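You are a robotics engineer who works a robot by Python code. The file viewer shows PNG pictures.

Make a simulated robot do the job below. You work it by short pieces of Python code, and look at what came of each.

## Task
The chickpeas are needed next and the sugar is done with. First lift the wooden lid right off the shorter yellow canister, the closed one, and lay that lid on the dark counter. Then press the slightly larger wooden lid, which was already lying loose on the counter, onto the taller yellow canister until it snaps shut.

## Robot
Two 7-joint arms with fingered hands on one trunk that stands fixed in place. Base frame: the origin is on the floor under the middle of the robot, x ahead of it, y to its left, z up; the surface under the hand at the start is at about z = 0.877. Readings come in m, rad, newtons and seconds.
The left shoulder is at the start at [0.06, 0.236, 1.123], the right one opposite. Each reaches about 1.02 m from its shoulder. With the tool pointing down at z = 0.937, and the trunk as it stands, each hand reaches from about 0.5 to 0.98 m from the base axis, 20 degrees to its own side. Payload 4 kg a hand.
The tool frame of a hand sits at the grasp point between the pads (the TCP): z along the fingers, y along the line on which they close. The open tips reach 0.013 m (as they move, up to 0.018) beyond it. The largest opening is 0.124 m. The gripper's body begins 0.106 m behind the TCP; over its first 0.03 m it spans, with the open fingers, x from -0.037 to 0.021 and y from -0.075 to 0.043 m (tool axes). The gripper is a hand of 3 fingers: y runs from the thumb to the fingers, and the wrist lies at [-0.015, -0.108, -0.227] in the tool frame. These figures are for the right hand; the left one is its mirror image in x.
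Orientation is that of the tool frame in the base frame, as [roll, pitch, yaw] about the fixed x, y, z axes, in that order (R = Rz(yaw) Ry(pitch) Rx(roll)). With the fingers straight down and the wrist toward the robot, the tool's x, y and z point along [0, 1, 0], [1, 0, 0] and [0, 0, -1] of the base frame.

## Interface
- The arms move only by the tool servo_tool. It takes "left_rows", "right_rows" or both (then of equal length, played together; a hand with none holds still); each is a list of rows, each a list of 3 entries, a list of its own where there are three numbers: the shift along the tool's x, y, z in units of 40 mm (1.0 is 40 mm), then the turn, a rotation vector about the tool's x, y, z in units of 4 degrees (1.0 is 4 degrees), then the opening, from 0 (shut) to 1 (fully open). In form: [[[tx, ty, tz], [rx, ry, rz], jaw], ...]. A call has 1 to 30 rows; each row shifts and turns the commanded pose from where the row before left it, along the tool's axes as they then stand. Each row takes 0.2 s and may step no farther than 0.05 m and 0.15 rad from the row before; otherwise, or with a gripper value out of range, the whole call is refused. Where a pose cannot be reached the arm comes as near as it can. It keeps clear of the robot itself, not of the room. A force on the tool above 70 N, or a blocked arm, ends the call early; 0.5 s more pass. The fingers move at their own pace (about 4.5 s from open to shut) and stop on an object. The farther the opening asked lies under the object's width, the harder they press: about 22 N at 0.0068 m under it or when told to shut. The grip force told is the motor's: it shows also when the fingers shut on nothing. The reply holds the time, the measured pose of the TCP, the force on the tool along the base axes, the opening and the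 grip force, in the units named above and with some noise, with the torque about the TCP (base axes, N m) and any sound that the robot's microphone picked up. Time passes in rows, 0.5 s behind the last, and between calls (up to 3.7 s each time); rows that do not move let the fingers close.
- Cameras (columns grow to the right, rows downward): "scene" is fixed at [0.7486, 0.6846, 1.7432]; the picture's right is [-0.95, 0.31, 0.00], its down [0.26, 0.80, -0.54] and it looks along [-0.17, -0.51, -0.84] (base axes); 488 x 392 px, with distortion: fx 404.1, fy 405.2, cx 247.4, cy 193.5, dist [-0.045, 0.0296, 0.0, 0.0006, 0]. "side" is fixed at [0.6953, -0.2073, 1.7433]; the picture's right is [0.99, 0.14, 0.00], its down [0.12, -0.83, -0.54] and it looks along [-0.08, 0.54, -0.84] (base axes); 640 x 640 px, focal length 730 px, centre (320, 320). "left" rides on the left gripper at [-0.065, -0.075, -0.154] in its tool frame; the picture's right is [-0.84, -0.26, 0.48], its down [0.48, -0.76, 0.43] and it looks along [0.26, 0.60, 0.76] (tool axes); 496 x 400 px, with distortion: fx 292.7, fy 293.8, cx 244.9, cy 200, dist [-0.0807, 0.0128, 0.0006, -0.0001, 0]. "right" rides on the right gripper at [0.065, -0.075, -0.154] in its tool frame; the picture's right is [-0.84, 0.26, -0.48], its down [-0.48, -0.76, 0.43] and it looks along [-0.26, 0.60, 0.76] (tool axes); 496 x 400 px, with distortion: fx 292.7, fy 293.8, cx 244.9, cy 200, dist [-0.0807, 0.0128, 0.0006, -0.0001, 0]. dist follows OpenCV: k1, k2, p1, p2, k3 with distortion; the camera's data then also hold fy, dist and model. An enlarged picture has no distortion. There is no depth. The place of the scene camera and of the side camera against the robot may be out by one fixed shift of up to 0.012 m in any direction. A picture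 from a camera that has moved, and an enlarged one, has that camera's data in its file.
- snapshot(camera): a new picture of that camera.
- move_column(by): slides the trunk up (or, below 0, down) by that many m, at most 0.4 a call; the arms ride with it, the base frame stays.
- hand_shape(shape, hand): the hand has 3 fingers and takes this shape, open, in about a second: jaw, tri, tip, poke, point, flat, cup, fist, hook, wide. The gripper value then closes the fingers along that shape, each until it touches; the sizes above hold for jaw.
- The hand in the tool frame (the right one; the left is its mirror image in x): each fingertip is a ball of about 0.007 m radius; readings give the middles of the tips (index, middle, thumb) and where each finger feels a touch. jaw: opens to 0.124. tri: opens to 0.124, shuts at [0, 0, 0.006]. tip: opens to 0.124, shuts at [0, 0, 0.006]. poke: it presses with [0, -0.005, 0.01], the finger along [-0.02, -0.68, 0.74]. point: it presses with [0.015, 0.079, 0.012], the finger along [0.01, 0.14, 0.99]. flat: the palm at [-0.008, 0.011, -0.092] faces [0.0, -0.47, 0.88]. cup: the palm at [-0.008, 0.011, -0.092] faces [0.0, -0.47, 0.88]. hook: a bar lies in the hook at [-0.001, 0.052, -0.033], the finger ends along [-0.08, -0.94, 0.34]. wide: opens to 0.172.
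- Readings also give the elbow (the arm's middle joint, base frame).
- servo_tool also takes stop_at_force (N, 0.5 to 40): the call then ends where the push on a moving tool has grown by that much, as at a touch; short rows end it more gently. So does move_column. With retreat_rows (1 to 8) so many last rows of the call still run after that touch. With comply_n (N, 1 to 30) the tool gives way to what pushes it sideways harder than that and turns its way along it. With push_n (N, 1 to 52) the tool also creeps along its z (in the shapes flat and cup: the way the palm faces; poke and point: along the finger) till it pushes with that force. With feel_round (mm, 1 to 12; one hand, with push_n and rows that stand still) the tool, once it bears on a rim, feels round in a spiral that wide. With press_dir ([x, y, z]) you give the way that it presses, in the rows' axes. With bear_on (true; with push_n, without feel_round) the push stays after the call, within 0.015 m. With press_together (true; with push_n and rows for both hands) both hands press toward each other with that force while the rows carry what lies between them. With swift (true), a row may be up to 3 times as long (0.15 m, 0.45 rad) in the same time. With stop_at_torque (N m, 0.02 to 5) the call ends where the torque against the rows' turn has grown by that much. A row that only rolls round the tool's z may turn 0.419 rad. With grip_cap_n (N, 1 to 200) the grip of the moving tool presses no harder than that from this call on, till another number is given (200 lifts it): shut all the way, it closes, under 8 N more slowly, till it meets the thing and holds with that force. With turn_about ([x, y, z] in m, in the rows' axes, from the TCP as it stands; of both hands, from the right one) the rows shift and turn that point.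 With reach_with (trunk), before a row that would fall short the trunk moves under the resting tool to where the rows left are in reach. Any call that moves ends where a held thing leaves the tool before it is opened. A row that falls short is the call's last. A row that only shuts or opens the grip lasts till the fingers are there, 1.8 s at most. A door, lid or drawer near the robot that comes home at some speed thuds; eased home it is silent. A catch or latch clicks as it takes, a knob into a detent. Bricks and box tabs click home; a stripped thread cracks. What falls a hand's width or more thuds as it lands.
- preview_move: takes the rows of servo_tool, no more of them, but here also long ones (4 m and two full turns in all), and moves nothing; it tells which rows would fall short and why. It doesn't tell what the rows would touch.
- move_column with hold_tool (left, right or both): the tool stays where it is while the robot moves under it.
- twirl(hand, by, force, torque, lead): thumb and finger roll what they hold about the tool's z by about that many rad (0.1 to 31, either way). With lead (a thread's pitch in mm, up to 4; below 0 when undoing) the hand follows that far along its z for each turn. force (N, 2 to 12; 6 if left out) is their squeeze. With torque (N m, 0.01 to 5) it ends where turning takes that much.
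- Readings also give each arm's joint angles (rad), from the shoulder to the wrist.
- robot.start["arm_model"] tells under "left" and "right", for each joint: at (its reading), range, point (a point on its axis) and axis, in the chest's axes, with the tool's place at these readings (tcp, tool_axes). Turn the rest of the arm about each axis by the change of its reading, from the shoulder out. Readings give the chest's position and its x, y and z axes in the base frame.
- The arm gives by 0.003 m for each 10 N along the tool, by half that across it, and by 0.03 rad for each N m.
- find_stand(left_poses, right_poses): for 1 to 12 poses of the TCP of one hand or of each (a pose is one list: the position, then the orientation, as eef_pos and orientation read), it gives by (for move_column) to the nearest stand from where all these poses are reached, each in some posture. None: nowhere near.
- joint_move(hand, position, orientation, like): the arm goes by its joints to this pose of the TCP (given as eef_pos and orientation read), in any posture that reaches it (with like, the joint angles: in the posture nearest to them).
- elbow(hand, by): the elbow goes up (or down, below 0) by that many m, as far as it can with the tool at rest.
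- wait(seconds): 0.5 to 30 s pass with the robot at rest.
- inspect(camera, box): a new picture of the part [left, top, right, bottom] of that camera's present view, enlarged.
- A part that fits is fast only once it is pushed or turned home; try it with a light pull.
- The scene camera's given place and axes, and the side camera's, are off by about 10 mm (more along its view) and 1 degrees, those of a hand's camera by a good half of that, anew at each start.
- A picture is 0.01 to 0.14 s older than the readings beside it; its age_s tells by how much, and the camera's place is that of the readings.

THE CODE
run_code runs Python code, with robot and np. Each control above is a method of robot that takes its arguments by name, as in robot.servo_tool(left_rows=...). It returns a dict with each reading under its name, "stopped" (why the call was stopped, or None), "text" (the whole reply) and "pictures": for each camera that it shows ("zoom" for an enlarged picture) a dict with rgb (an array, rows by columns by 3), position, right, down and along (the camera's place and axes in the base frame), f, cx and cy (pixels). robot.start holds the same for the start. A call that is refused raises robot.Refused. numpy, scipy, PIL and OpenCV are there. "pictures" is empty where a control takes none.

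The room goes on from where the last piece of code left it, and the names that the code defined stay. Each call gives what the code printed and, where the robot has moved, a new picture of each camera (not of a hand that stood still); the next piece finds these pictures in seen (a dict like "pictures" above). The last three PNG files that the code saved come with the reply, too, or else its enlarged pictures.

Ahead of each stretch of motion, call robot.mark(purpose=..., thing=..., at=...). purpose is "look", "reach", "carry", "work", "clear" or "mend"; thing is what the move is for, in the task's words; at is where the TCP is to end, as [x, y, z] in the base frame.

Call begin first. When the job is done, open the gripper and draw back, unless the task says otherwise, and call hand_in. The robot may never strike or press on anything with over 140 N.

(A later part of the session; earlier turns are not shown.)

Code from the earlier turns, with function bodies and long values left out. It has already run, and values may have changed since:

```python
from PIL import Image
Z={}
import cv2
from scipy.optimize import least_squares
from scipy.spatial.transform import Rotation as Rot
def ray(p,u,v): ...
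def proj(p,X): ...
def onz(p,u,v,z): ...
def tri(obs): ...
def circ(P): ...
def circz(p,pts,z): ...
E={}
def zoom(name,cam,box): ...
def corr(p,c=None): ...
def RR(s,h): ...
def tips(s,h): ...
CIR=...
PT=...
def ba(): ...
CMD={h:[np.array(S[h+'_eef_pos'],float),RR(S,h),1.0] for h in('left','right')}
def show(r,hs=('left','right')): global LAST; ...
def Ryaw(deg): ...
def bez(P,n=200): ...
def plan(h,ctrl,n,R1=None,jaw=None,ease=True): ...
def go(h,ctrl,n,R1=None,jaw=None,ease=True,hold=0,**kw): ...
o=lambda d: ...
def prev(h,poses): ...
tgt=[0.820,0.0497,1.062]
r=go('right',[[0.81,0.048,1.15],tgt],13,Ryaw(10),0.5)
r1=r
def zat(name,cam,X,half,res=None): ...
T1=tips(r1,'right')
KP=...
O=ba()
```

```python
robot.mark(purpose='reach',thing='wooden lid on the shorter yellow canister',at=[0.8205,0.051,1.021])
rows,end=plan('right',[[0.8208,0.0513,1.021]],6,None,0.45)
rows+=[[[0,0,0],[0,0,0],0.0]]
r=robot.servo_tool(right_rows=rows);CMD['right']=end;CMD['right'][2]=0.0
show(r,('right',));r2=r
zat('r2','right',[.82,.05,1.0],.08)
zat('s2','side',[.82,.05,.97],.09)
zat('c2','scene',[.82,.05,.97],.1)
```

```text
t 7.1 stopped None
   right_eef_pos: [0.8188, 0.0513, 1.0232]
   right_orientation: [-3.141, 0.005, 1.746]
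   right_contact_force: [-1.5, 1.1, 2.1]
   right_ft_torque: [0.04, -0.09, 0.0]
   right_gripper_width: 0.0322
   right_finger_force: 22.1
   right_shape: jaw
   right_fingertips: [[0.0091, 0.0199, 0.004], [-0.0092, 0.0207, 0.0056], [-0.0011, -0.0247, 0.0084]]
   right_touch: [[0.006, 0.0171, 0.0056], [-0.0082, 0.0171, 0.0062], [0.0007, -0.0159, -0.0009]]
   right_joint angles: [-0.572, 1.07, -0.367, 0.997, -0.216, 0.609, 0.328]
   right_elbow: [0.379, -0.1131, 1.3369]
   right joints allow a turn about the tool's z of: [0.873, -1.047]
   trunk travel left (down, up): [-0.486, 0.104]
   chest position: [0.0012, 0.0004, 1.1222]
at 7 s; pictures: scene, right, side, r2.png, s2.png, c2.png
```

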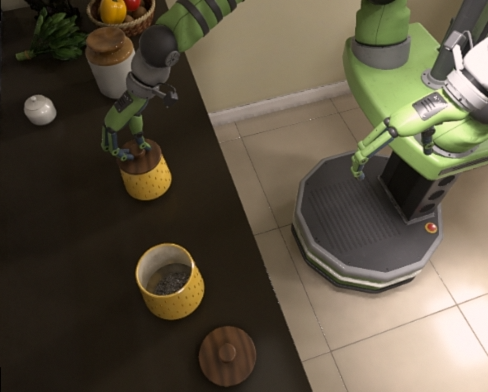

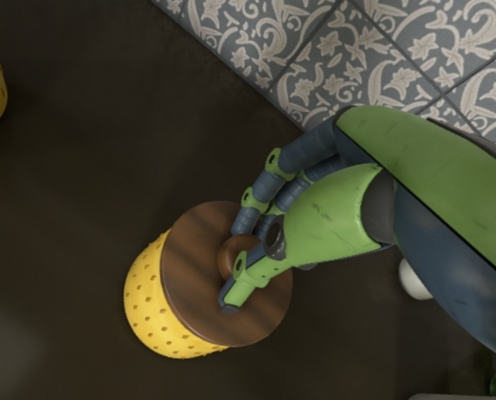

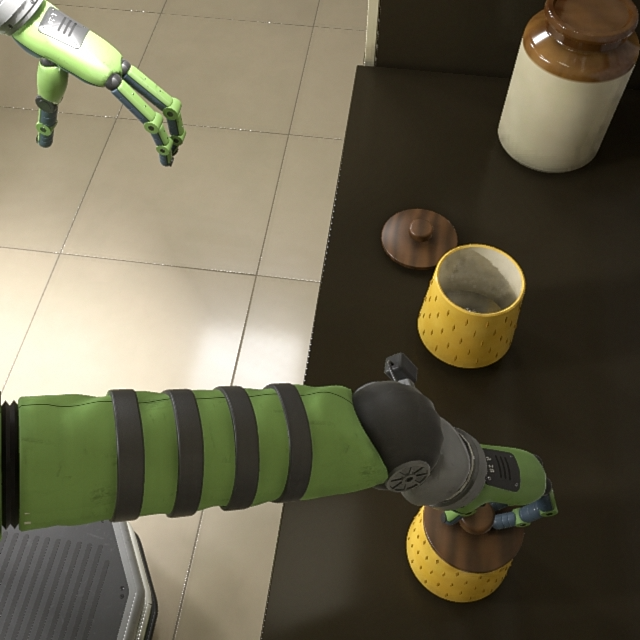

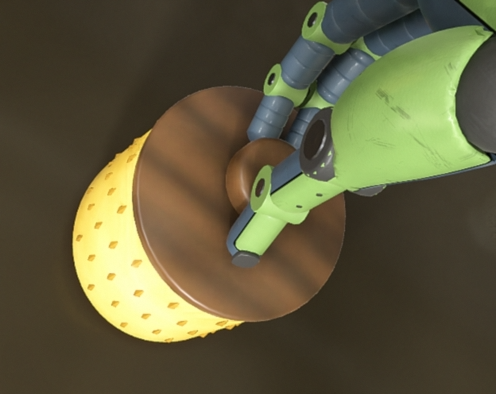

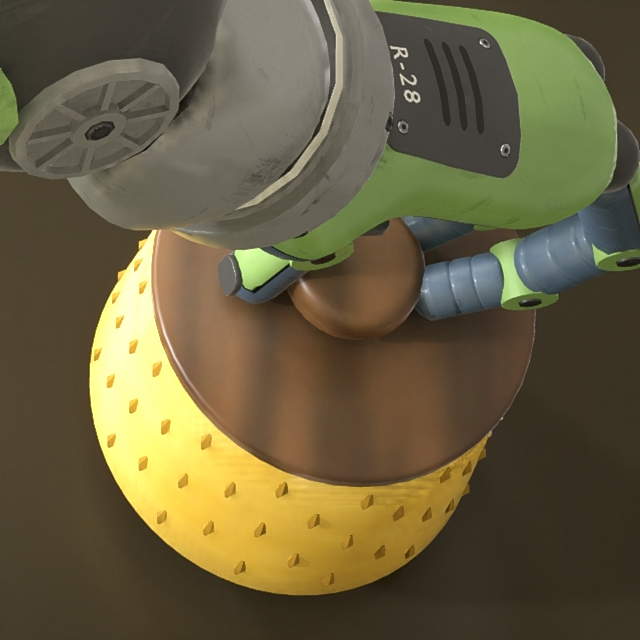

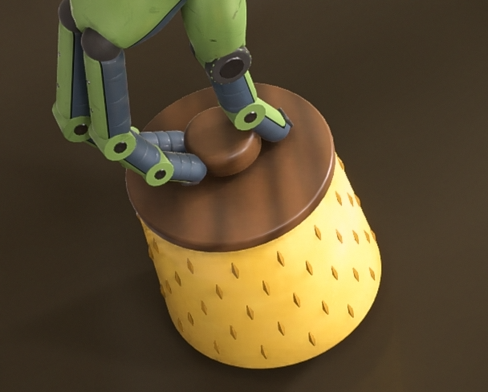

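```python
robot.mark(purpose='work',thing='wooden lid on the shorter yellow canister',at=[0.820,0.0513,1.034])
r=go('right',[[0.8205,0.0515,1.034]],6);r3=r
zoom('s3','side',[390,455,550,615])
zoom('c3','scene',[104,128,186,210])
zoom('l3','left',[340,0,430,90])
```

```text
t 8.9 stopped None
   right_eef_pos: [0.8186, 0.0511, 1.0359]
   right_orientation: [-3.139, 0.005, 1.746]
   right_contact_force: [-0.2, 0.6, -0.7]
   right_ft_torque: [-0.01, -0.02, -0.01]
   right_gripper_width: 0.0298
   right_finger_force: 21.8
   right_shape: jaw
   right_fingertips: [[0.0081, 0.0202, 0.005], [-0.0093, 0.0211, 0.0048], [-0.0002, -0.0249, 0.0083]]
   right_touch: [[0.0058, 0.0157, 0.0052], [-0.0081, 0.0172, 0.0052], [0.0012, -0.015, -0.0008]]
   right_joint angles: [-0.574, 1.059, -0.363, 0.981, -0.215, 0.635, 0.323]
   right_elbow: [0.3747, -0.1171, 1.3389]
   right joints allow a turn about the tool's z of: [0.873, -1.047]
   trunk travel left (down, up): [-0.486, 0.104]
   chest position: [0.0016, 0.0004, 1.1222]
   heard: pop
   cmd [0.8205 0.0515 1.034 ]
at 9 s; pictures: scene, right, side, s3.png, c3.png, l3.png
```

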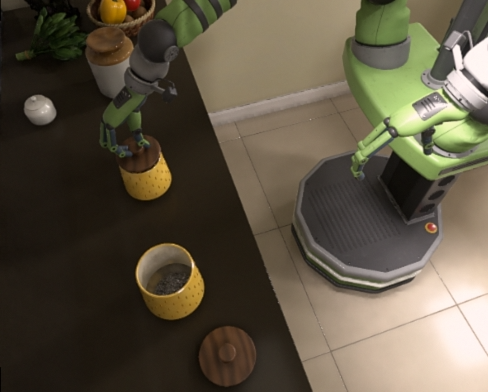

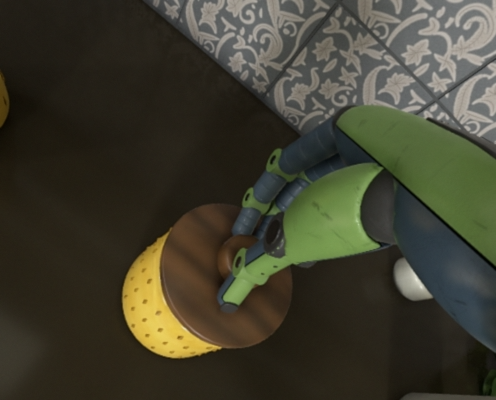

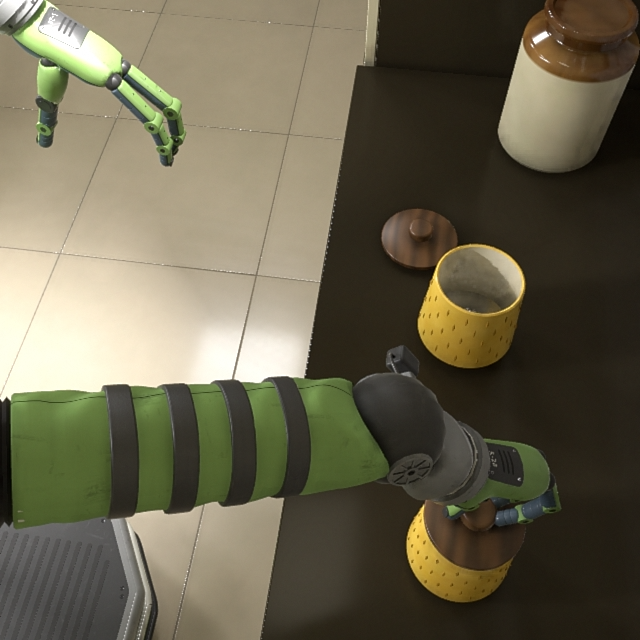

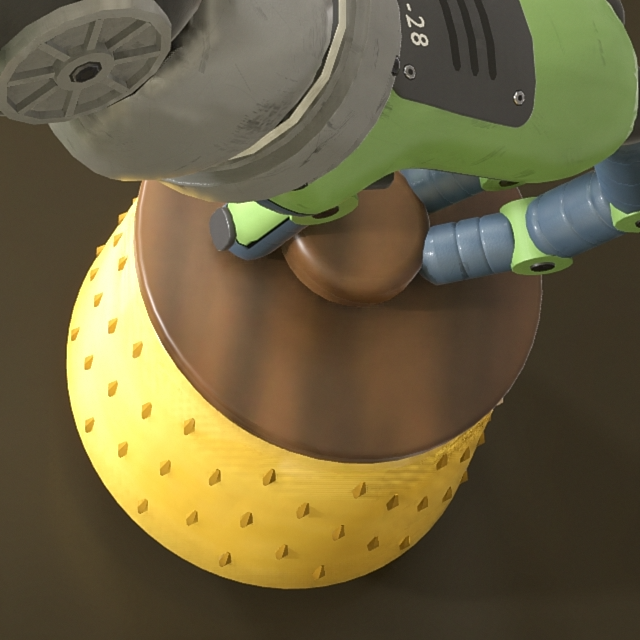

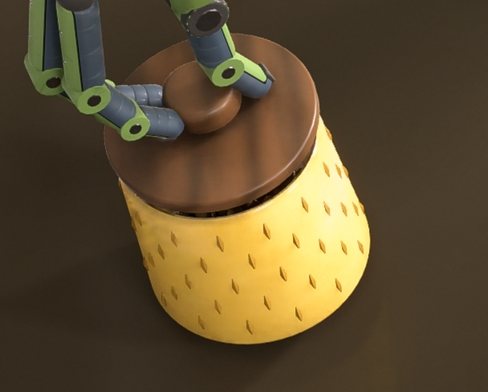

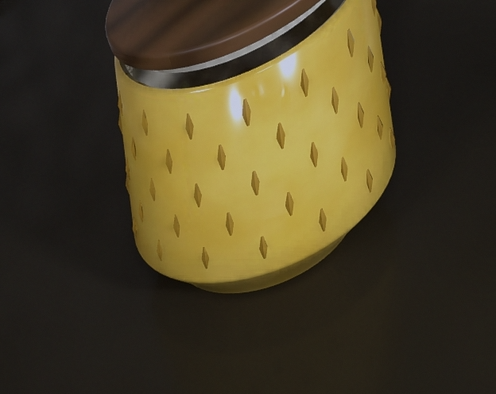

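```python
ctrl=[[0.8205,0.0515,1.10],[0.78,-0.08,1.11],[0.77,-0.12,1.06],[0.77,-0.12,0.922]]
C=bez([CMD['right'][0]]+ctrl,21)
d=np.hypot(C[:,0]-.8205,C[:,1]-.0505)
print(np.c_[d,C[:,2]].T)
assert all((d>0.13)|(C[:,2]>1.033))
robot.mark(purpose='carry',thing='wooden lid of the shorter canister, to the dark counter',at=[0.77,-0.12,0.910])
r=go('right',ctrl,15)
assert not r['stopped']
r=go('right',[[0.77,-0.12,0.903]],9,ease=False,stop_at_force=3);r4=r
zat('r4','right',[.77,-.12,.9],.08)
zat('c4','scene',[.77,-.12,.9],.1)
```

```text
[[0.001  0.001  0.0064 0.0146 0.025  0.0371 0.0504 0.0644 0.0786 0.0928 0.1065 0.1195 0.1315 0.1424 0.152  0.1601 0.1666 0.1717 0.1752 0.1772 0.1778]
 [1.034  1.0464 1.057  1.066  1.0732 1.0787 1.0823 1.0842 1.0842 1.0823 1.0785 1.0727 1.0649 1.055  1.0429 1.0287 1.0121 0.9933 0.972  0.9483 0.922 ]]
t 12.3 stopped None
   right_eef_pos: [0.7686, -0.1199, 0.9224]
   right_orientation: [-3.139, 0.005, 1.746]
   right_contact_force: [-1.0, 0.2, -0.4]
   right_ft_torque: [0.02, -0.01, -0.01]
   right_gripper_width: 0.0312
   right_finger_force: 15.1
   right_shape: jaw
   right_fingertips: [[0.0083, 0.0192, 0.0048], [-0.0101, 0.02, 0.0046], [0.0011, -0.0249, 0.0083]]
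   right_touch: [[0.0066, 0.0155, 0.0053], [-0.0075, 0.0161, 0.006], [0.0015, -0.0163, -0.0007]]
   right_joint angles: [-0.377, 0.871, -0.353, 1.531, -0.241, 0.182, 0.159]
   right_elbow: [0.3703, -0.2152, 1.3729]
   right joints allow a turn about the tool's z of: [2.094, -1.745]
   trunk travel left (down, up): [-0.486, 0.104]
   chest position: [0.0021, -0.0002, 1.123]
   cmd [ 0.77  -0.12   0.922]
t 14.1 stopped stopped in row 7 (right hand): the force on the tool changed by as much as was asked; the commanded pose now lies on the row's line, as far along as the tool got
   right_eef_pos: [0.7683, -0.1215, 0.9145]
   right_orientation: [-3.141, 0.005, 1.746]
   right_contact_force: [0.3, 0.2, 0.3]
   right_ft_torque: [0.03, -0.07, 0.01]
   right_gripper_width: 0.0318
   right_finger_force: 21.8
   right_shape: jaw
   right_fingertips: [[0.0083, 0.0192, 0.0048], [-0.0091, 0.0201, 0.0056], [-0.0003, -0.0247, 0.009]]
   right_touch: [[0.0057, 0.0153, 0.0053], [-0.007, 0.0161, 0.0064], [0.0011, -0.0158, 0.0]]
   right_joint angles: [-0.372, 0.881, -0.354, 1.532, -0.241, 0.162, 0.159]
   right_elbow: [0.3718, -0.2094, 1.372]
   right joints allow a turn about the tool's z of: [2.094, -1.745]
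   trunk travel left (down, up): [-0.486, 0.104]
   chest position: [0.002, -0.0001, 1.123]
   stopped in row 7 (right hand): the force on the tool changed by as much as was asked; the commanded pose now lies on the row's line, as far along as the tool got
   cmd [ 0.7683 -0.1215  0.9145]
at 14 s; pictures: scene, right, side, r4.png, c4.png
```

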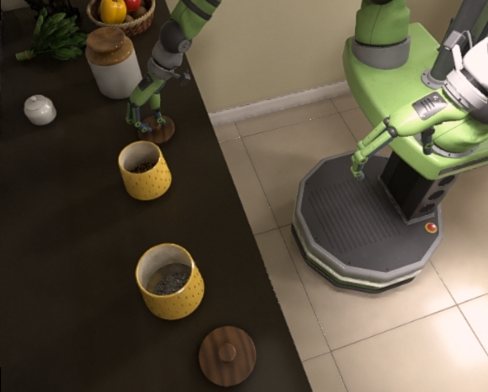

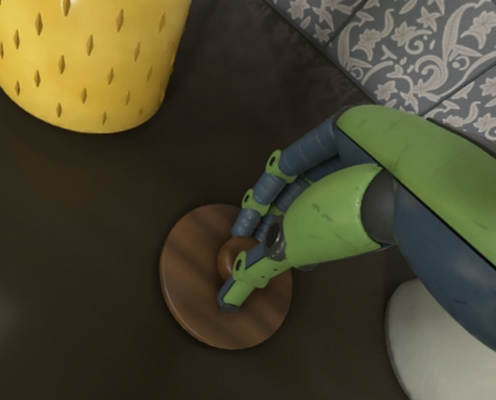

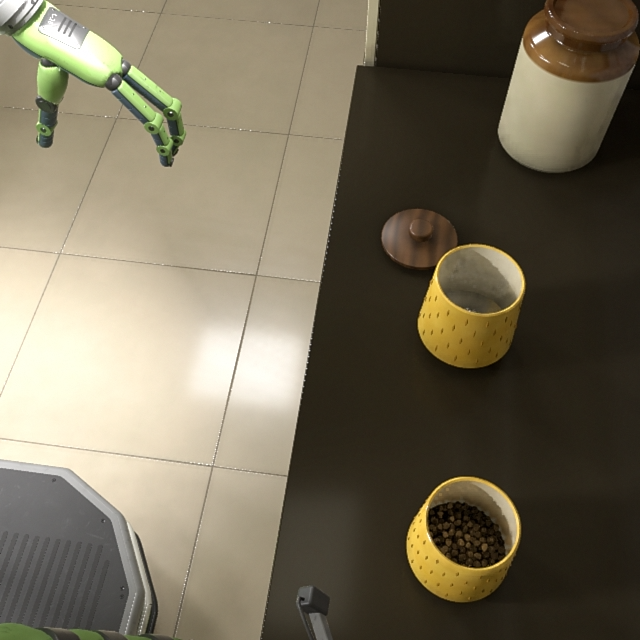

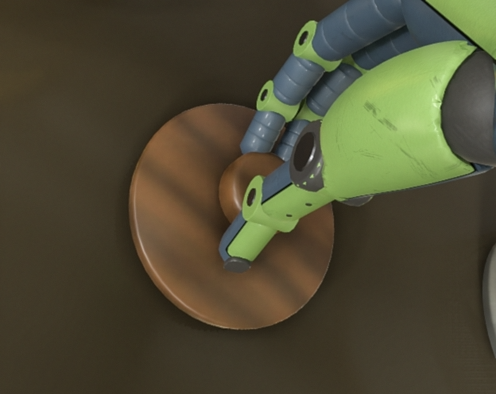

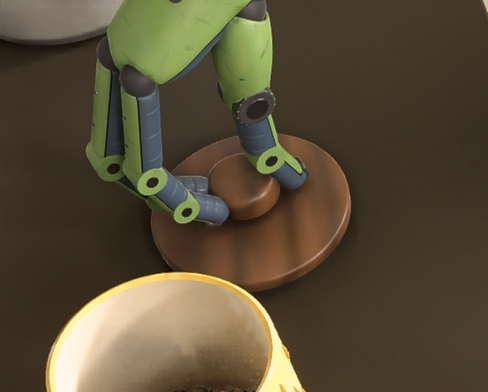

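```python
robot.mark(purpose='clear',thing='wooden lid of the shorter canister',at=[0.68,-0.14,1.07])
CMD['right'][2]=0.5
rows,end=plan('right',[[0.7683,-0.1215,1.02],[0.68,-0.14,1.07]],9,None,0.5)
rows=[[[0,0,0],[0,0,0],0.5]]+rows
r=robot.servo_tool(right_rows=rows);CMD['right']=end;show(r,('right',));r5=r
zat('r5','right',[.77,-.12,.9],.09)
zat('c5','scene',[.77,-.12,.9],.1)
```

```text
t 17.6 stopped None
   right_eef_pos: [0.6796, -0.1386, 1.0709]
   right_orientation: [-3.141, 0.005, 1.746]
   right_contact_force: [-0.2, 0.5, 0.9]
   right_ft_torque: [-0.04, -0.02, -0.02]
   right_gripper_width: 0.0632
   right_finger_force: 0.0
   right_shape: jaw
   right_fingertips: [[0.008, 0.0381, 0.0049], [-0.0095, 0.0378, 0.0046], [0.0003, -0.0399, 0.0072]]
   right_joint angles: [-0.583, 0.497, -0.464, 1.77, -0.304, 0.34, 0.199]
   right_elbow: [0.2543, -0.2505, 1.4704]
   right joints allow a turn about the tool's z of: [2.618, -2.618]
   trunk travel left (down, up): [-0.486, 0.104]
   chest position: [0.0016, -0.0003, 1.123]
at 18 s; pictures: scene, right, side, r5.png, c5.png
```

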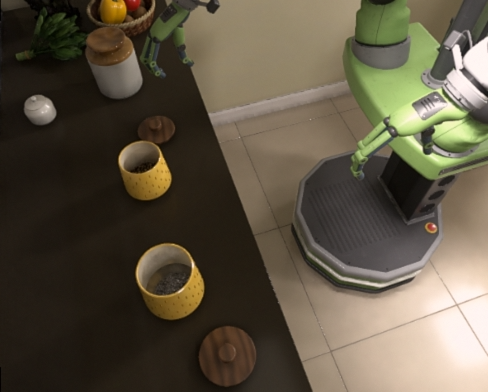

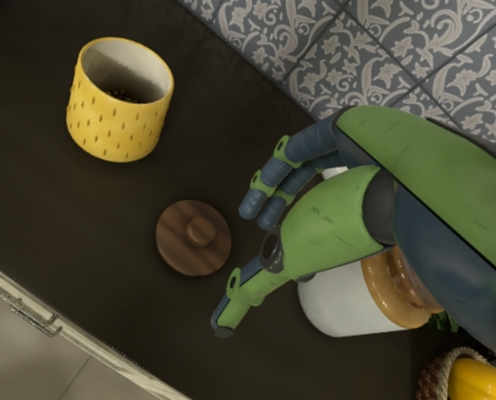

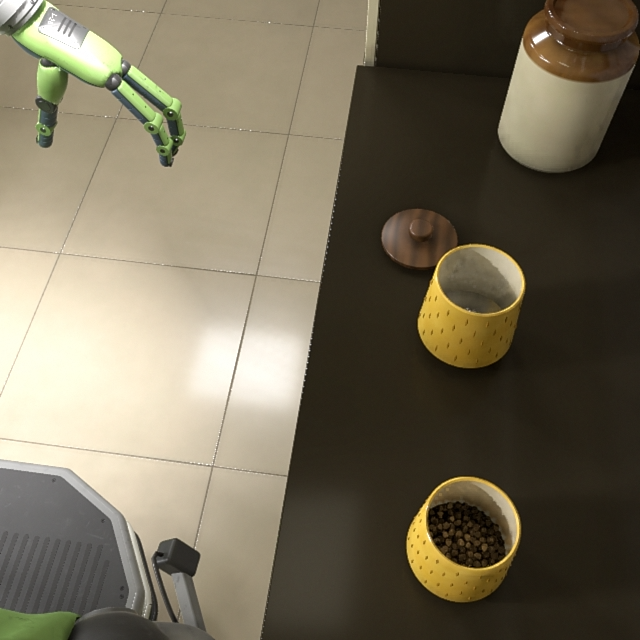

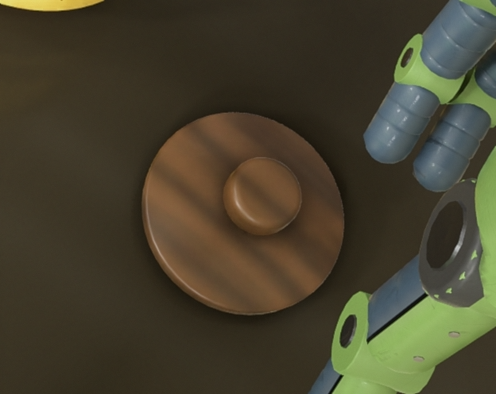

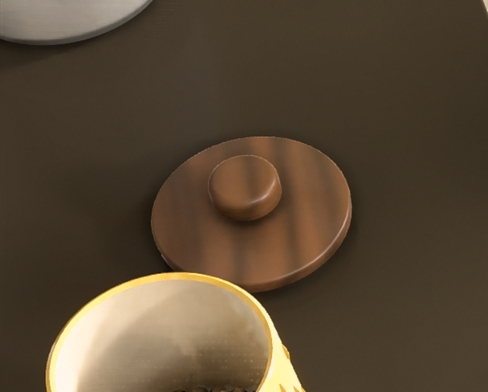

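```python
robot.mark(purpose='reach',thing='larger wooden lid lying loose on the counter',at=[0.750,0.5095,0.912])
r=go('left',[[0.74,0.505,1.14],[0.750,0.5095,0.952]],18,Ryaw(10),0.5);r6=r
zat('l6','left',[.75,.51,.9],.07)
zat('s6','side',[.75,.51,.92],.075)
zat('c6','scene',[.75,.51,.92],.07)
for n in['l6','s6','c6']: print(n,proj(corr(Z[n]),np.vstack([tips(r6,'left'),O['klid']])).round(1).tolist())
```

```text
t 22.3 stopped None
   left_eef_pos: [0.7478, 0.5092, 0.9529]
   left_orientation: [-3.14, 0.001, 1.745]
   left_contact_force: [0.3, -0.1, 0.1]
   left_ft_torque: [0.06, -0.01, 0.01]
   left_gripper_width: 0.0621
   left_finger_force: 0.1
   left_shape: jaw
   left_fingertips: [[-0.0081, 0.0388, 0.005], [0.0096, 0.0375, 0.0052], [0.0002, -0.039, 0.0069]]
   left_joint angles: [0.309, 0.667, -0.119, 1.4, -0.183, 0.318, -0.164]
   left_elbow: [0.3228, 0.4187, 1.3648]
   left joints allow a turn about the tool's z of: [1.396, -2.094]
   trunk travel left (down, up): [-0.486, 0.104]
   chest position: [0.0027, 0.0014, 1.1232]
   cmd [0.75   0.5095 0.952 ]
l6 [[178.7, 52.5], [137.9, 78.7], [229.4, 294.5], [231.8, 182.6]]
s6 [[499.2, 264.3], [483.0, 206.5], [153.3, 251.6], [315.4, 340.5]]
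c6 [[137.8, 209.6], [162.8, 255.5], [345.6, 123.6], [248.0, 198.8]]
at 22 s; pictures: scene, left, side, l6.png, s6.png, c6.png
```

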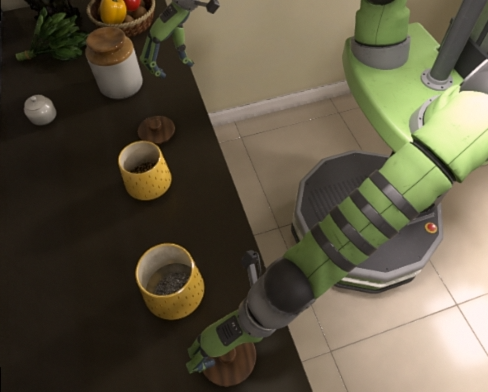

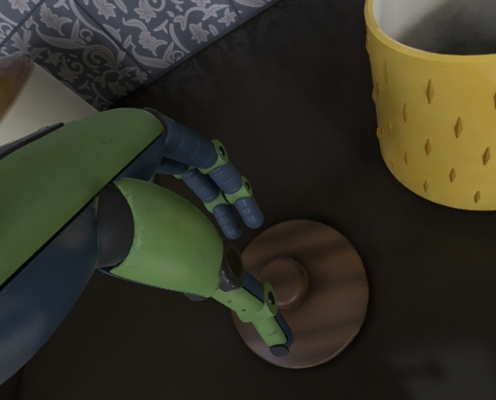

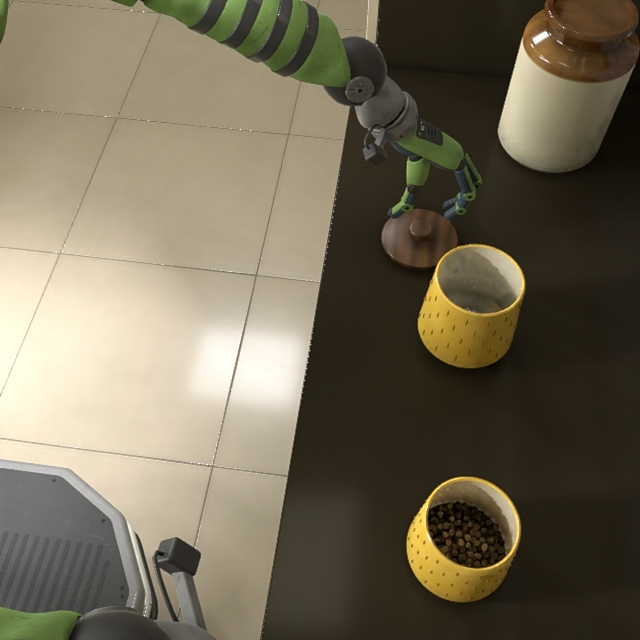

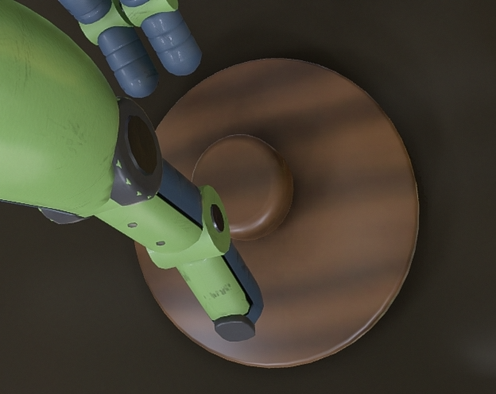

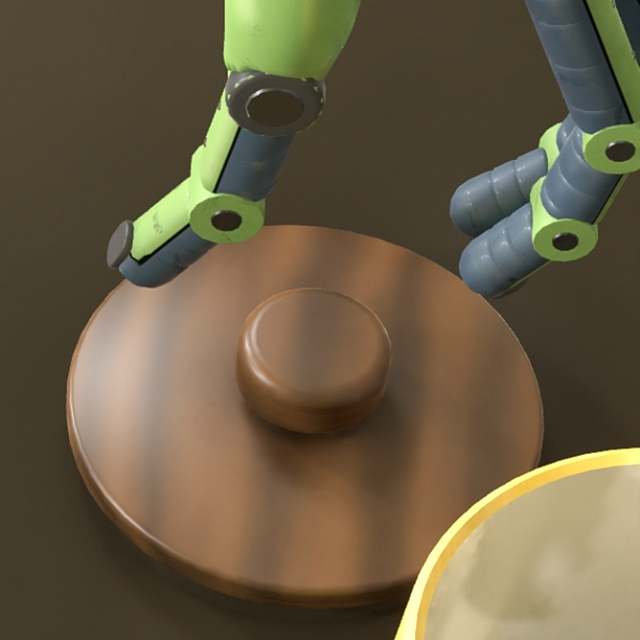

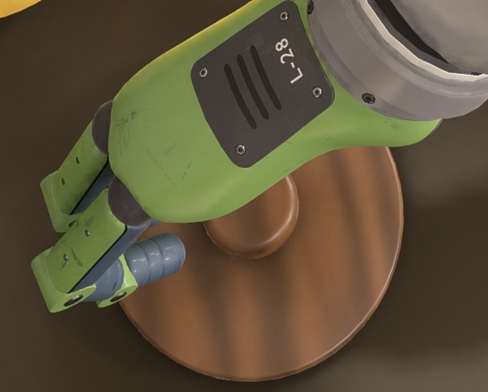

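```python
T6=tips(r6,'left')
KP+=[('l6',T6[0],181,55),('l6',T6[1],139,78),('l6',T6[2],238,301),('s6',T6[0],490,266),('s6',T6[1],480,208),('s6',T6[2],148,256),('c6',T6[1],166,254)]
E['l6']=[(275,58),(225,68),(180,97),(157,130),(136,250),(155,300),(200,345),(270,365),(335,347),(385,302),(412,248),(415,185),(395,130),(360,88),(320,65)]
CIR['lid'][0].append('l6')
PT['klid'][0].extend([('l6',238,183),('s6',316,342),('c6',249,200)])
O=ba()
```

```text
s_rf 0.0002; s_rf 0.0006; s_lf 0.0001; s_lf 0.0012; c_rf 0.0007; c_rf 0.0007; c_lf 0.0007; c_lf 0.0012; r_f 0.0018; r_f 0.0021; l_f 0.0013; l_f 0.0008; r1 0.0002; r1 0.0008; r1 0.0014; s1 0.0009; s1 0.0011; s1 0.0014; c1 0.0005; c1 0.0004; c1 0.0011; l6 0.0006; l6 0.0007; l6 0.0011; s6 0.0011; s6 0.0004; s6 0.0006; c6 0.0004; s_short 0.0006; c_short 0.0006; r_short 0.0009; r1 0.0009; s_tall 0.0006; c_tall 0.0006; l_tall 0.0008; s_lid 0.0007; c_lid 0.0007; l_f 0.0009; l6 0.0004; s_short 0.0002; c_short 0.0002; r_short 0.0001; r1 0.001; s1 0.0003; c1 0.0006; s_lid 0.0005; c_lid 0.0001; l6 0.0011; s6 0.0004; c6 0.0005; 
scene [-0.0074  0.0014  0.0086  0.0022 -0.0067  0.0091]
side [0.0002 0.0016 0.0065 0.0047 0.0044 0.0021]
left [-0.0028 -0.0029  0.0005 -0.003  -0.0198 -0.0037]
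right [-0.0027  0.0064 -0.0102  0.0075 -0.0019 -0.012 ]
short [0.8206 0.0505 1.0036 0.0506] [0.0005 0.0005 0.0008 0.0002]
tall [0.8206 0.3498 1.0133 0.0548] [0.0005 0.0005 0.0008 0.0002]
lid [0.7511 0.5097 0.8911 0.0564] [0.0005 0.0006 0.001  0.0003]
kshort [0.8202 0.0504 1.0247] [0.0006 0.0006 0.001 ]
klid [0.7505 0.5094 0.9136] [0.0006 0.0007 0.0013]
at 22 s; pictures: none, as the robot has not moved
```

```python
robot.mark(purpose='reach',thing='larger wooden lid lying loose on the counter',at=[0.7515,0.5095,0.9115])
rows,end=plan('left',[[0.7516,0.5096,0.9113]],6,None,0.45)
rows+=[[[0,0,0],[0,0,0],0.0]]
r=robot.servo_tool(left_rows=rows);CMD['left']=end;CMD['left'][2]=0.0
show(r,('left',));r7=r
zoom('l7','left',[140,180,388,380])
zat('s7','side',[.75,.51,.91],.075)
```

```text
t 25.4 stopped None
   left_eef_pos: [0.7494, 0.5096, 0.9118]
   left_orientation: [-3.14, 0.001, 1.747]
   left_contact_force: [0.1, 0.6, 1.5]
   left_ft_torque: [0.0, -0.09, 0.02]
   left_gripper_width: 0.0325
   left_finger_force: 15.2
   left_shape: jaw
   left_fingertips: [[-0.0082, 0.0244, 0.0049], [0.0091, 0.0239, 0.0046], [-0.0001, -0.0208, 0.0083]]
   left_touch: [[-0.007, 0.0202, 0.005], [0.0078, 0.0195, 0.0064], [-0.0009, -0.0121, -0.0012]]
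   left_joint angles: [0.33, 0.724, -0.115, 1.408, -0.182, 0.25, -0.169]
   left_elbow: [0.3344, 0.4238, 1.3443]
   left joints allow a turn about the tool's z of: [1.396, -2.094]
   trunk travel left (down, up): [-0.486, 0.104]
   chest position: [0.0026, 0.0015, 1.1232]
at 25 s; pictures: scene, left, side, l7.png, s7.png
```

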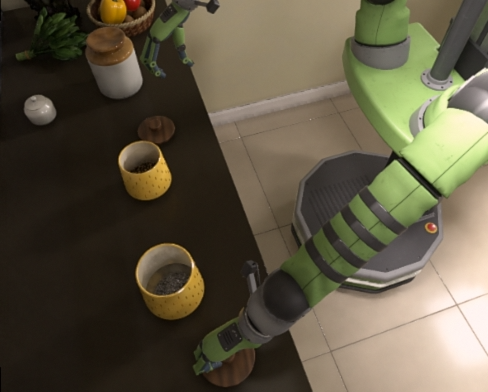

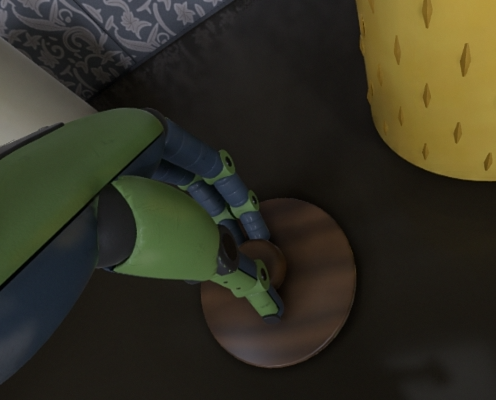

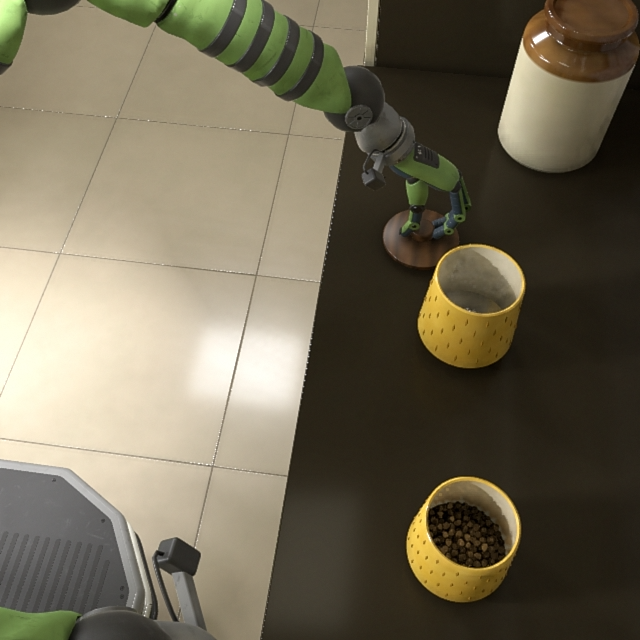

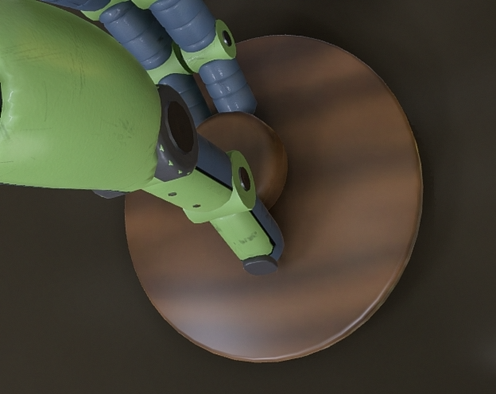

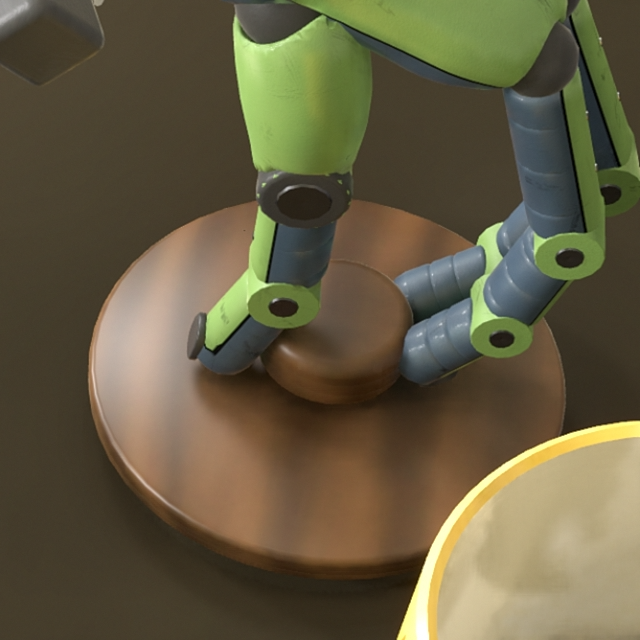

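```python
ctrl=[[0.7516,0.5096,1.06],[0.757,0.497,1.13],[0.8178,0.349,1.125],[0.8178,0.349,1.063]]
C=bez([CMD['left'][0]]+ctrl,21)
d=np.hypot(C[:,0]+.003-.8206,C[:,1]-.3498)
print(np.c_[d,C[:,2]].T)
assert all((d>0.135)|(C[:,2]>1.062))
robot.mark(purpose='carry',thing='larger wooden lid, to the taller yellow canister',at=[0.8178,0.349,1.045])
r=go('left',ctrl,15);r8=r
zoom('l8','left',[140,180,388,380])
zoom('s8','side',[395,215,555,375])
zoom('c8','scene',[120,232,210,322])
```

```text
[[0.1729 0.1726 0.1716 0.1695 0.1661 0.1612 0.1547 0.1467 0.137  0.1259 0.1135 0.0999 0.0856 0.0708 0.0561 0.0418 0.0285 0.0169 0.0076 0.0014 0.0008]
 [0.9113 0.9399 0.9661 0.99   1.0115 1.0308 1.0478 1.0625 1.075  1.0853 1.0934 1.0994 1.1032 1.105  1.1048 1.1026 1.0984 1.0923 1.0843 1.0745 1.063 ]]
t 28.9 stopped None
   left_eef_pos: [0.8168, 0.3495, 1.0645]
   left_orientation: [-3.14, 0.001, 1.745]
   left_contact_force: [0.3, 0.2, -0.7]
   left_ft_torque: [-0.04, 0.0, 0.01]
   left_gripper_width: 0.0303
   left_finger_force: 21.6
   left_shape: jaw
   left_fingertips: [[-0.0095, 0.0245, 0.0052], [0.0091, 0.0239, 0.0046], [-0.0004, -0.0196, 0.0074]]
   left_touch: [[-0.0065, 0.0203, 0.005], [0.0083, 0.0199, 0.0066], [-0.0019, -0.0112, -0.001]]
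   left_joint angles: [-0.094, 0.703, -0.283, 1.215, -0.305, 0.565, 0.201]
   left_elbow: [0.3469, 0.3171, 1.3928]
   left joints allow a turn about the tool's z of: [1.222, -1.396]
   trunk travel left (down, up): [-0.486, 0.104]
   chest position: [0.0029, 0.0011, 1.1232]
   cmd [0.8178 0.349  1.063 ]
at 29 s; pictures: scene, left, side, l8.png, s8.png, c8.png
```

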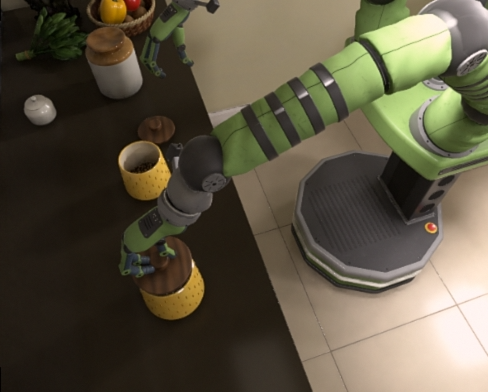

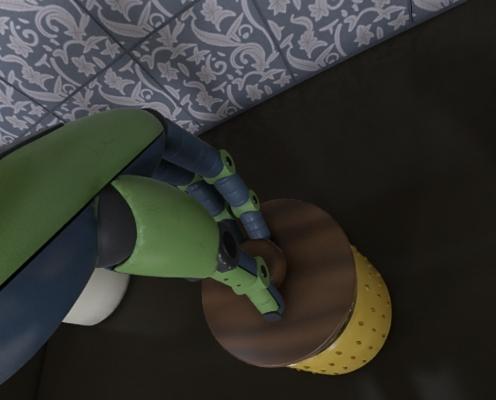

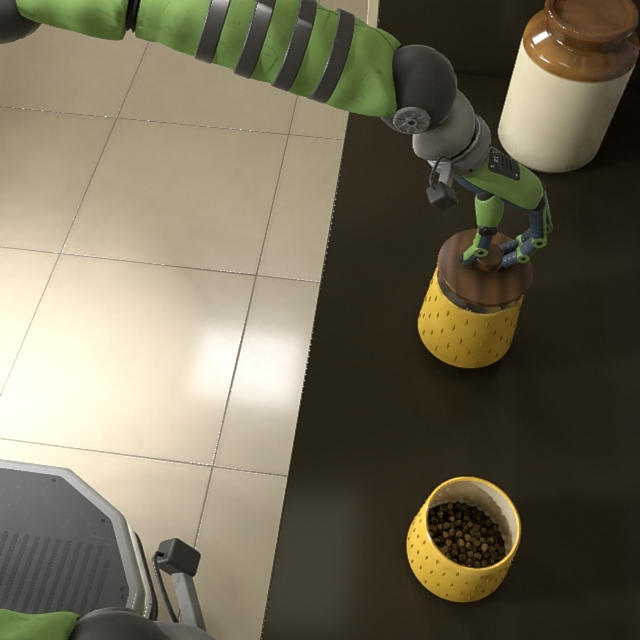

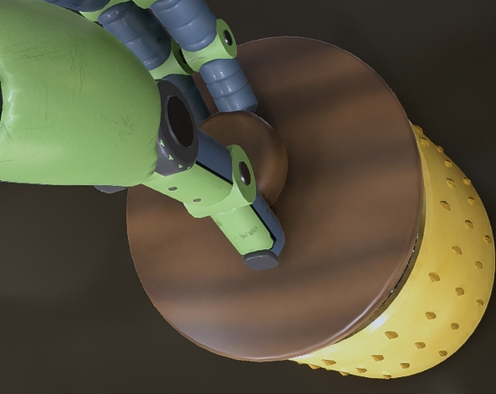

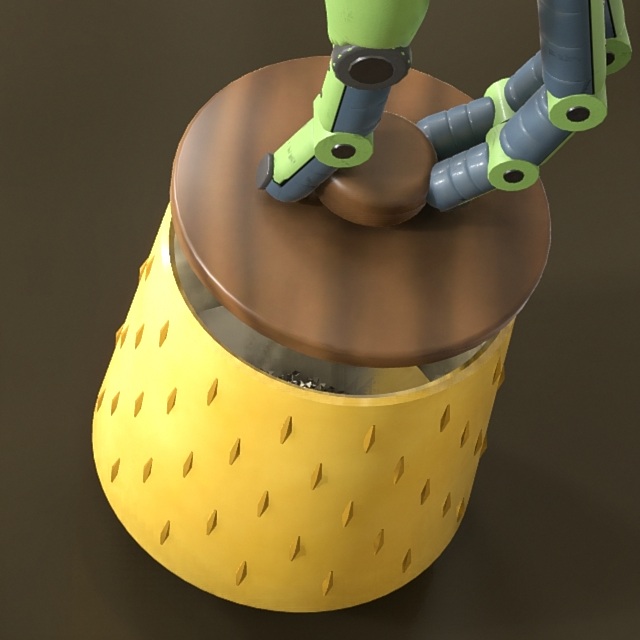

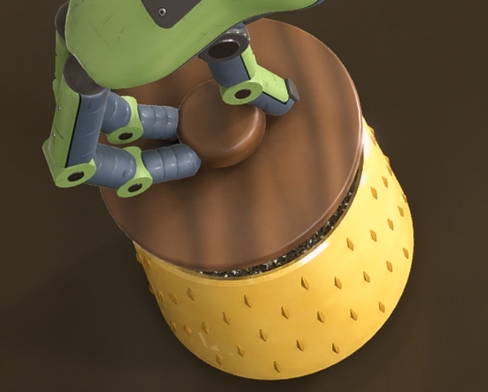

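```python
from scipy.ndimage import map_coordinates, gaussian_filter
def ring(c,rad,tilt=(0,0),dz=0,n=360):
    a=np.linspace(0,2*np.pi,n,endpoint=False)
    P=np.c_[rad*np.cos(a),rad*np.sin(a),np.full(n,dz)]
    return P@Rot.from_rotvec([tilt[0],tilt[1],0]).as_matrix().T+np.array(c)
def lidpts(x,th=0.005): return np.vstack([ring(x[:3],x[3],x[4:6]),ring(x[:3],x[3],x[4:6],-th)])
def edge(img,pt,nv,w):
    s=np.arange(-w,w+.01,.25);xy=pt[None]+s[:,None]*nv
    v=np.stack([map_coordinates(img[...,k],[xy[:,1]-.5,xy[:,0]-.5],order=1,mode='nearest') for k in range(3)],1)
    g=np.linalg.norm(np.gradient(v,axis=0),axis=1);i=g.argmax();return xy[i],g[i]*4
def sm(n): return gaussian_filter(Z[n]['rgb'].astype(float),(.8,.8,0))
def fitlid(names,x0,tag='f'):
    x=np.array(x0,float);A=np.linspace(0,2*np.pi,120,endpoint=False);N=np.c_[np.cos(A),np.sin(A)]
    for w in (8,4,3):
        obs=[]
        for n in names:
            q=corr(Z[n]);U=proj(q,lidpts(x));im=sm(n);ee=[edge(im,U[(U@nv).argmax()],nv,w) for nv in N]
            k=np.array([e[1]>4 for e in ee]);obs.append((q,np.array([e[0] for e in ee])[k],N[k],n))
        def res(x): return np.concatenate([(proj(q,lidpts(x))@Nn.T).max(0)-(P*Nn).sum(1) for q,P,Nn,n in obs])
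        s=least_squares(res,x,loss='cauchy',f_scale=.7,x_scale=[.001]*4+[.01]*2);x=s.x
    print('lid',x[:4],'tilt deg',np.degrees(x[4:]),'med',np.median(abs(res(x))))
    for q,P,Nn,n in obs:
        im=Z[n]['rgb'].copy();cv2.polylines(im,[cv2.convexHull(proj(q,lidpts(x)).astype(np.float32)).round().astype(np.int32)],True,(0,255,255),1)
        Image.fromarray(im).save(tag+n+'.png')
    return x
def fitrim(names,x0):
    x=np.array(x0,float)
    for w in (4,3):
        obs=[]
        for n in names:
            q=corr(Z[n]);im=sm(n);dv=(x[:2]-q['position'][:2]);dv/=np.linalg.norm(dv)
            for j,sg in((3,1),(4,-1)):
                P=ring(x[:3],x[j],n=120);U=proj(q,P);T=np.roll(U,-1,0)-np.roll(U,1,0);Nn=np.c_[T[:,1],-T[:,0]];Nn/=np.linalg.norm(Nn,axis=1)[:,None]
                k=sg*((P[:,:2]-x[:2])@dv)/x[j]>.25
                obs.append((q,j,[edge(im,u,nv,w)[0] for u,nv in zip(U[k],Nn[k])]))
        def res(x): return np.concatenate([[np.linalg.norm(onz(q,*p,x[2])[:2]-x[:2])-x[j] for p in P] for q,j,P in obs])*1000
        x=least_squares(res,x,loss='cauchy',f_scale=.3,x_scale=.001).x
    print('rim',x,np.median(abs(res(x))));return x
RIM=fitrim(['s_tall','c_tall'],[.8206,.3498,1.0133,.0548,.0515])
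RIMS=None
L8=fitlid(['s8','c8'],[.8215,.3503,1.044,.056,0,0])
L0=fitlid(['s_short','c_short'],[.8206,.0505,1.0036,.0505,0,0],'g')
LL=fitlid(['s_lid','c_lid'],[.751,.5097,.892,.056,0,0],'g')
zoom('s_so','side',[390,455,550,615]);zoom('c_so','scene',[104,128,186,210])
RIMS=fitrim(['s_so','c_so'],[.8206,.0505,.996,.0495,.046])
L8=fitlid(['s8','c8'],L8)
```

```text
rim [0.8205 0.3498 1.0136 0.055  0.0509] 0.070375174101453
lid [0.8213 0.3493 1.0423 0.0567] tilt deg [-0.2716  1.6746] med 0.46070188694505987
lid [0.8206 0.0504 1.0017 0.0514] tilt deg [-0.328  -0.0082] med 0.2431876279374876
lid [0.7507 0.5106 0.8921 0.0563] tilt deg [-2.1307 -0.0814] med 0.4963364144372946
rim [0.8205 0.0503 0.9941 0.0498 0.0457] 0.06597140354458117
lid [0.8213 0.3493 1.0423 0.0567] tilt deg [-0.2676  1.665 ] med 0.4900452903602357
at 29 s; pictures: c_so.png, fs8.png, fc8.png
```

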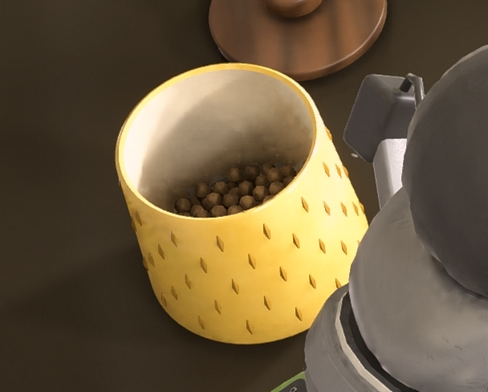

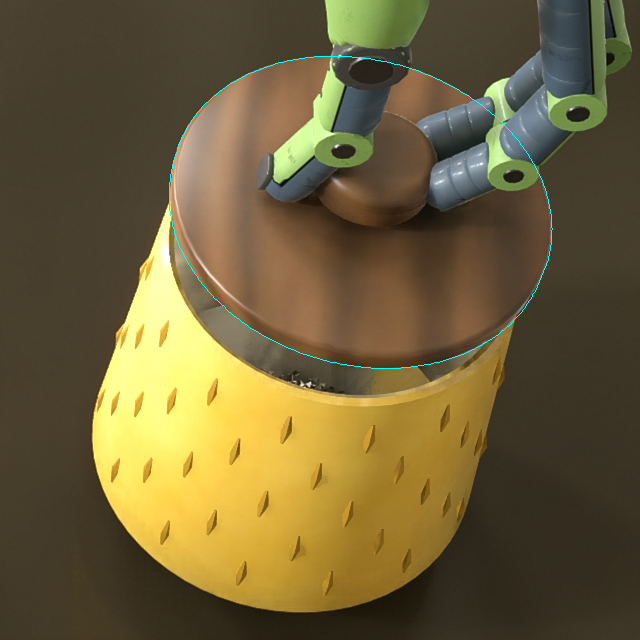

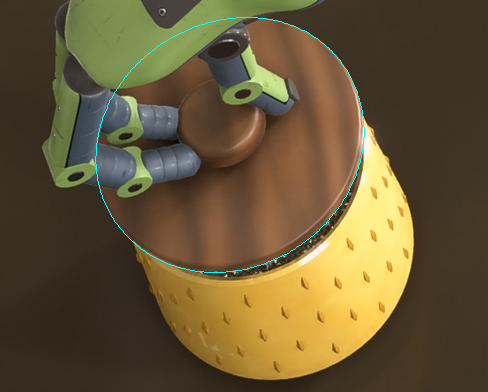

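```python
robot.mark(purpose='work',thing='larger wooden lid, pressed onto the taller yellow canister',at=[0.8171,0.3495,1.041])
r=go('left',[[0.8171,0.3495,1.057],[0.8171,0.3495,1.050]],4,stop_at_force=6)
STILL=lambda n,j=0.0:[[[0,0,0],[0,0,0],j]]*n
r=robot.servo_tool(left_rows=STILL(8),push_n=15);show(r,('left',));r9=r
zoom('l9','left',[140,180,388,380])
zoom('s9','side',[395,215,555,375])
zoom('c9','scene',[120,232,210,322])
```

```text
t 30.1 stopped None
   left_eef_pos: [0.8175, 0.3479, 1.0512]
   left_orientation: [-3.14, 0.001, 1.745]
   left_contact_force: [0.3, -0.1, -1.5]
   left_ft_torque: [0.01, 0.0, -0.02]
   left_gripper_width: 0.0303
   left_finger_force: 22.2
   left_shape: jaw
   left_fingertips: [[-0.0095, 0.0245, 0.0052], [0.0091, 0.0239, 0.0046], [-0.0004, -0.0196, 0.0074]]
   left_touch: [[-0.0067, 0.0211, 0.0052], [0.0076, 0.0193, 0.0064], [-0.002, -0.0111, -0.0016]]
   left_joint angles: [-0.091, 0.714, -0.288, 1.234, -0.307, 0.536, 0.206]
   left_elbow: [0.35, 0.318, 1.3888]
   left joints allow a turn about the tool's z of: [1.222, -1.396]
   trunk travel left (down, up): [-0.486, 0.104]
   chest position: [0.003, 0.0011, 1.1232]
   cmd [0.8171 0.3495 1.05  ]
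t 31.9 stopped None
   left_eef_pos: [0.8159, 0.3486, 1.0426]
   left_orientation: [3.136, 0.0, 1.745]
   left_contact_force: [-4.4, 0.2, 14.3]
   left_mean force: [-2.56, 0.51, 10.16]
   left_ft_torque: [0.0, -0.07, -0.02]
   left_gripper_width: 0.0313
   left_finger_force: 22.1
   left_shape: jaw
   left_fingertips: [[-0.0076, 0.0232, 0.0044], [0.0091, 0.0239, 0.0046], [0.0003, -0.0208, 0.0077]]
   left_touch: [[-0.0072, 0.0186, 0.0048], [0.0076, 0.0192, 0.005], [-0.0022, -0.0117, -0.0013]]
   left_joint angles: [-0.087, 0.723, -0.291, 1.246, -0.309, 0.506, 0.211]
   left_elbow: [0.3494, 0.317, 1.3867]
   left joints allow a turn about the tool's z of: [1.222, -1.571]
   trunk travel left (down, up): [-0.486, 0.104]
   chest position: [0.0014, 0.0005, 1.1229]
   heard: snap
at 32 s; pictures: scene, left, side, l9.png, s9.png, c9.png
```

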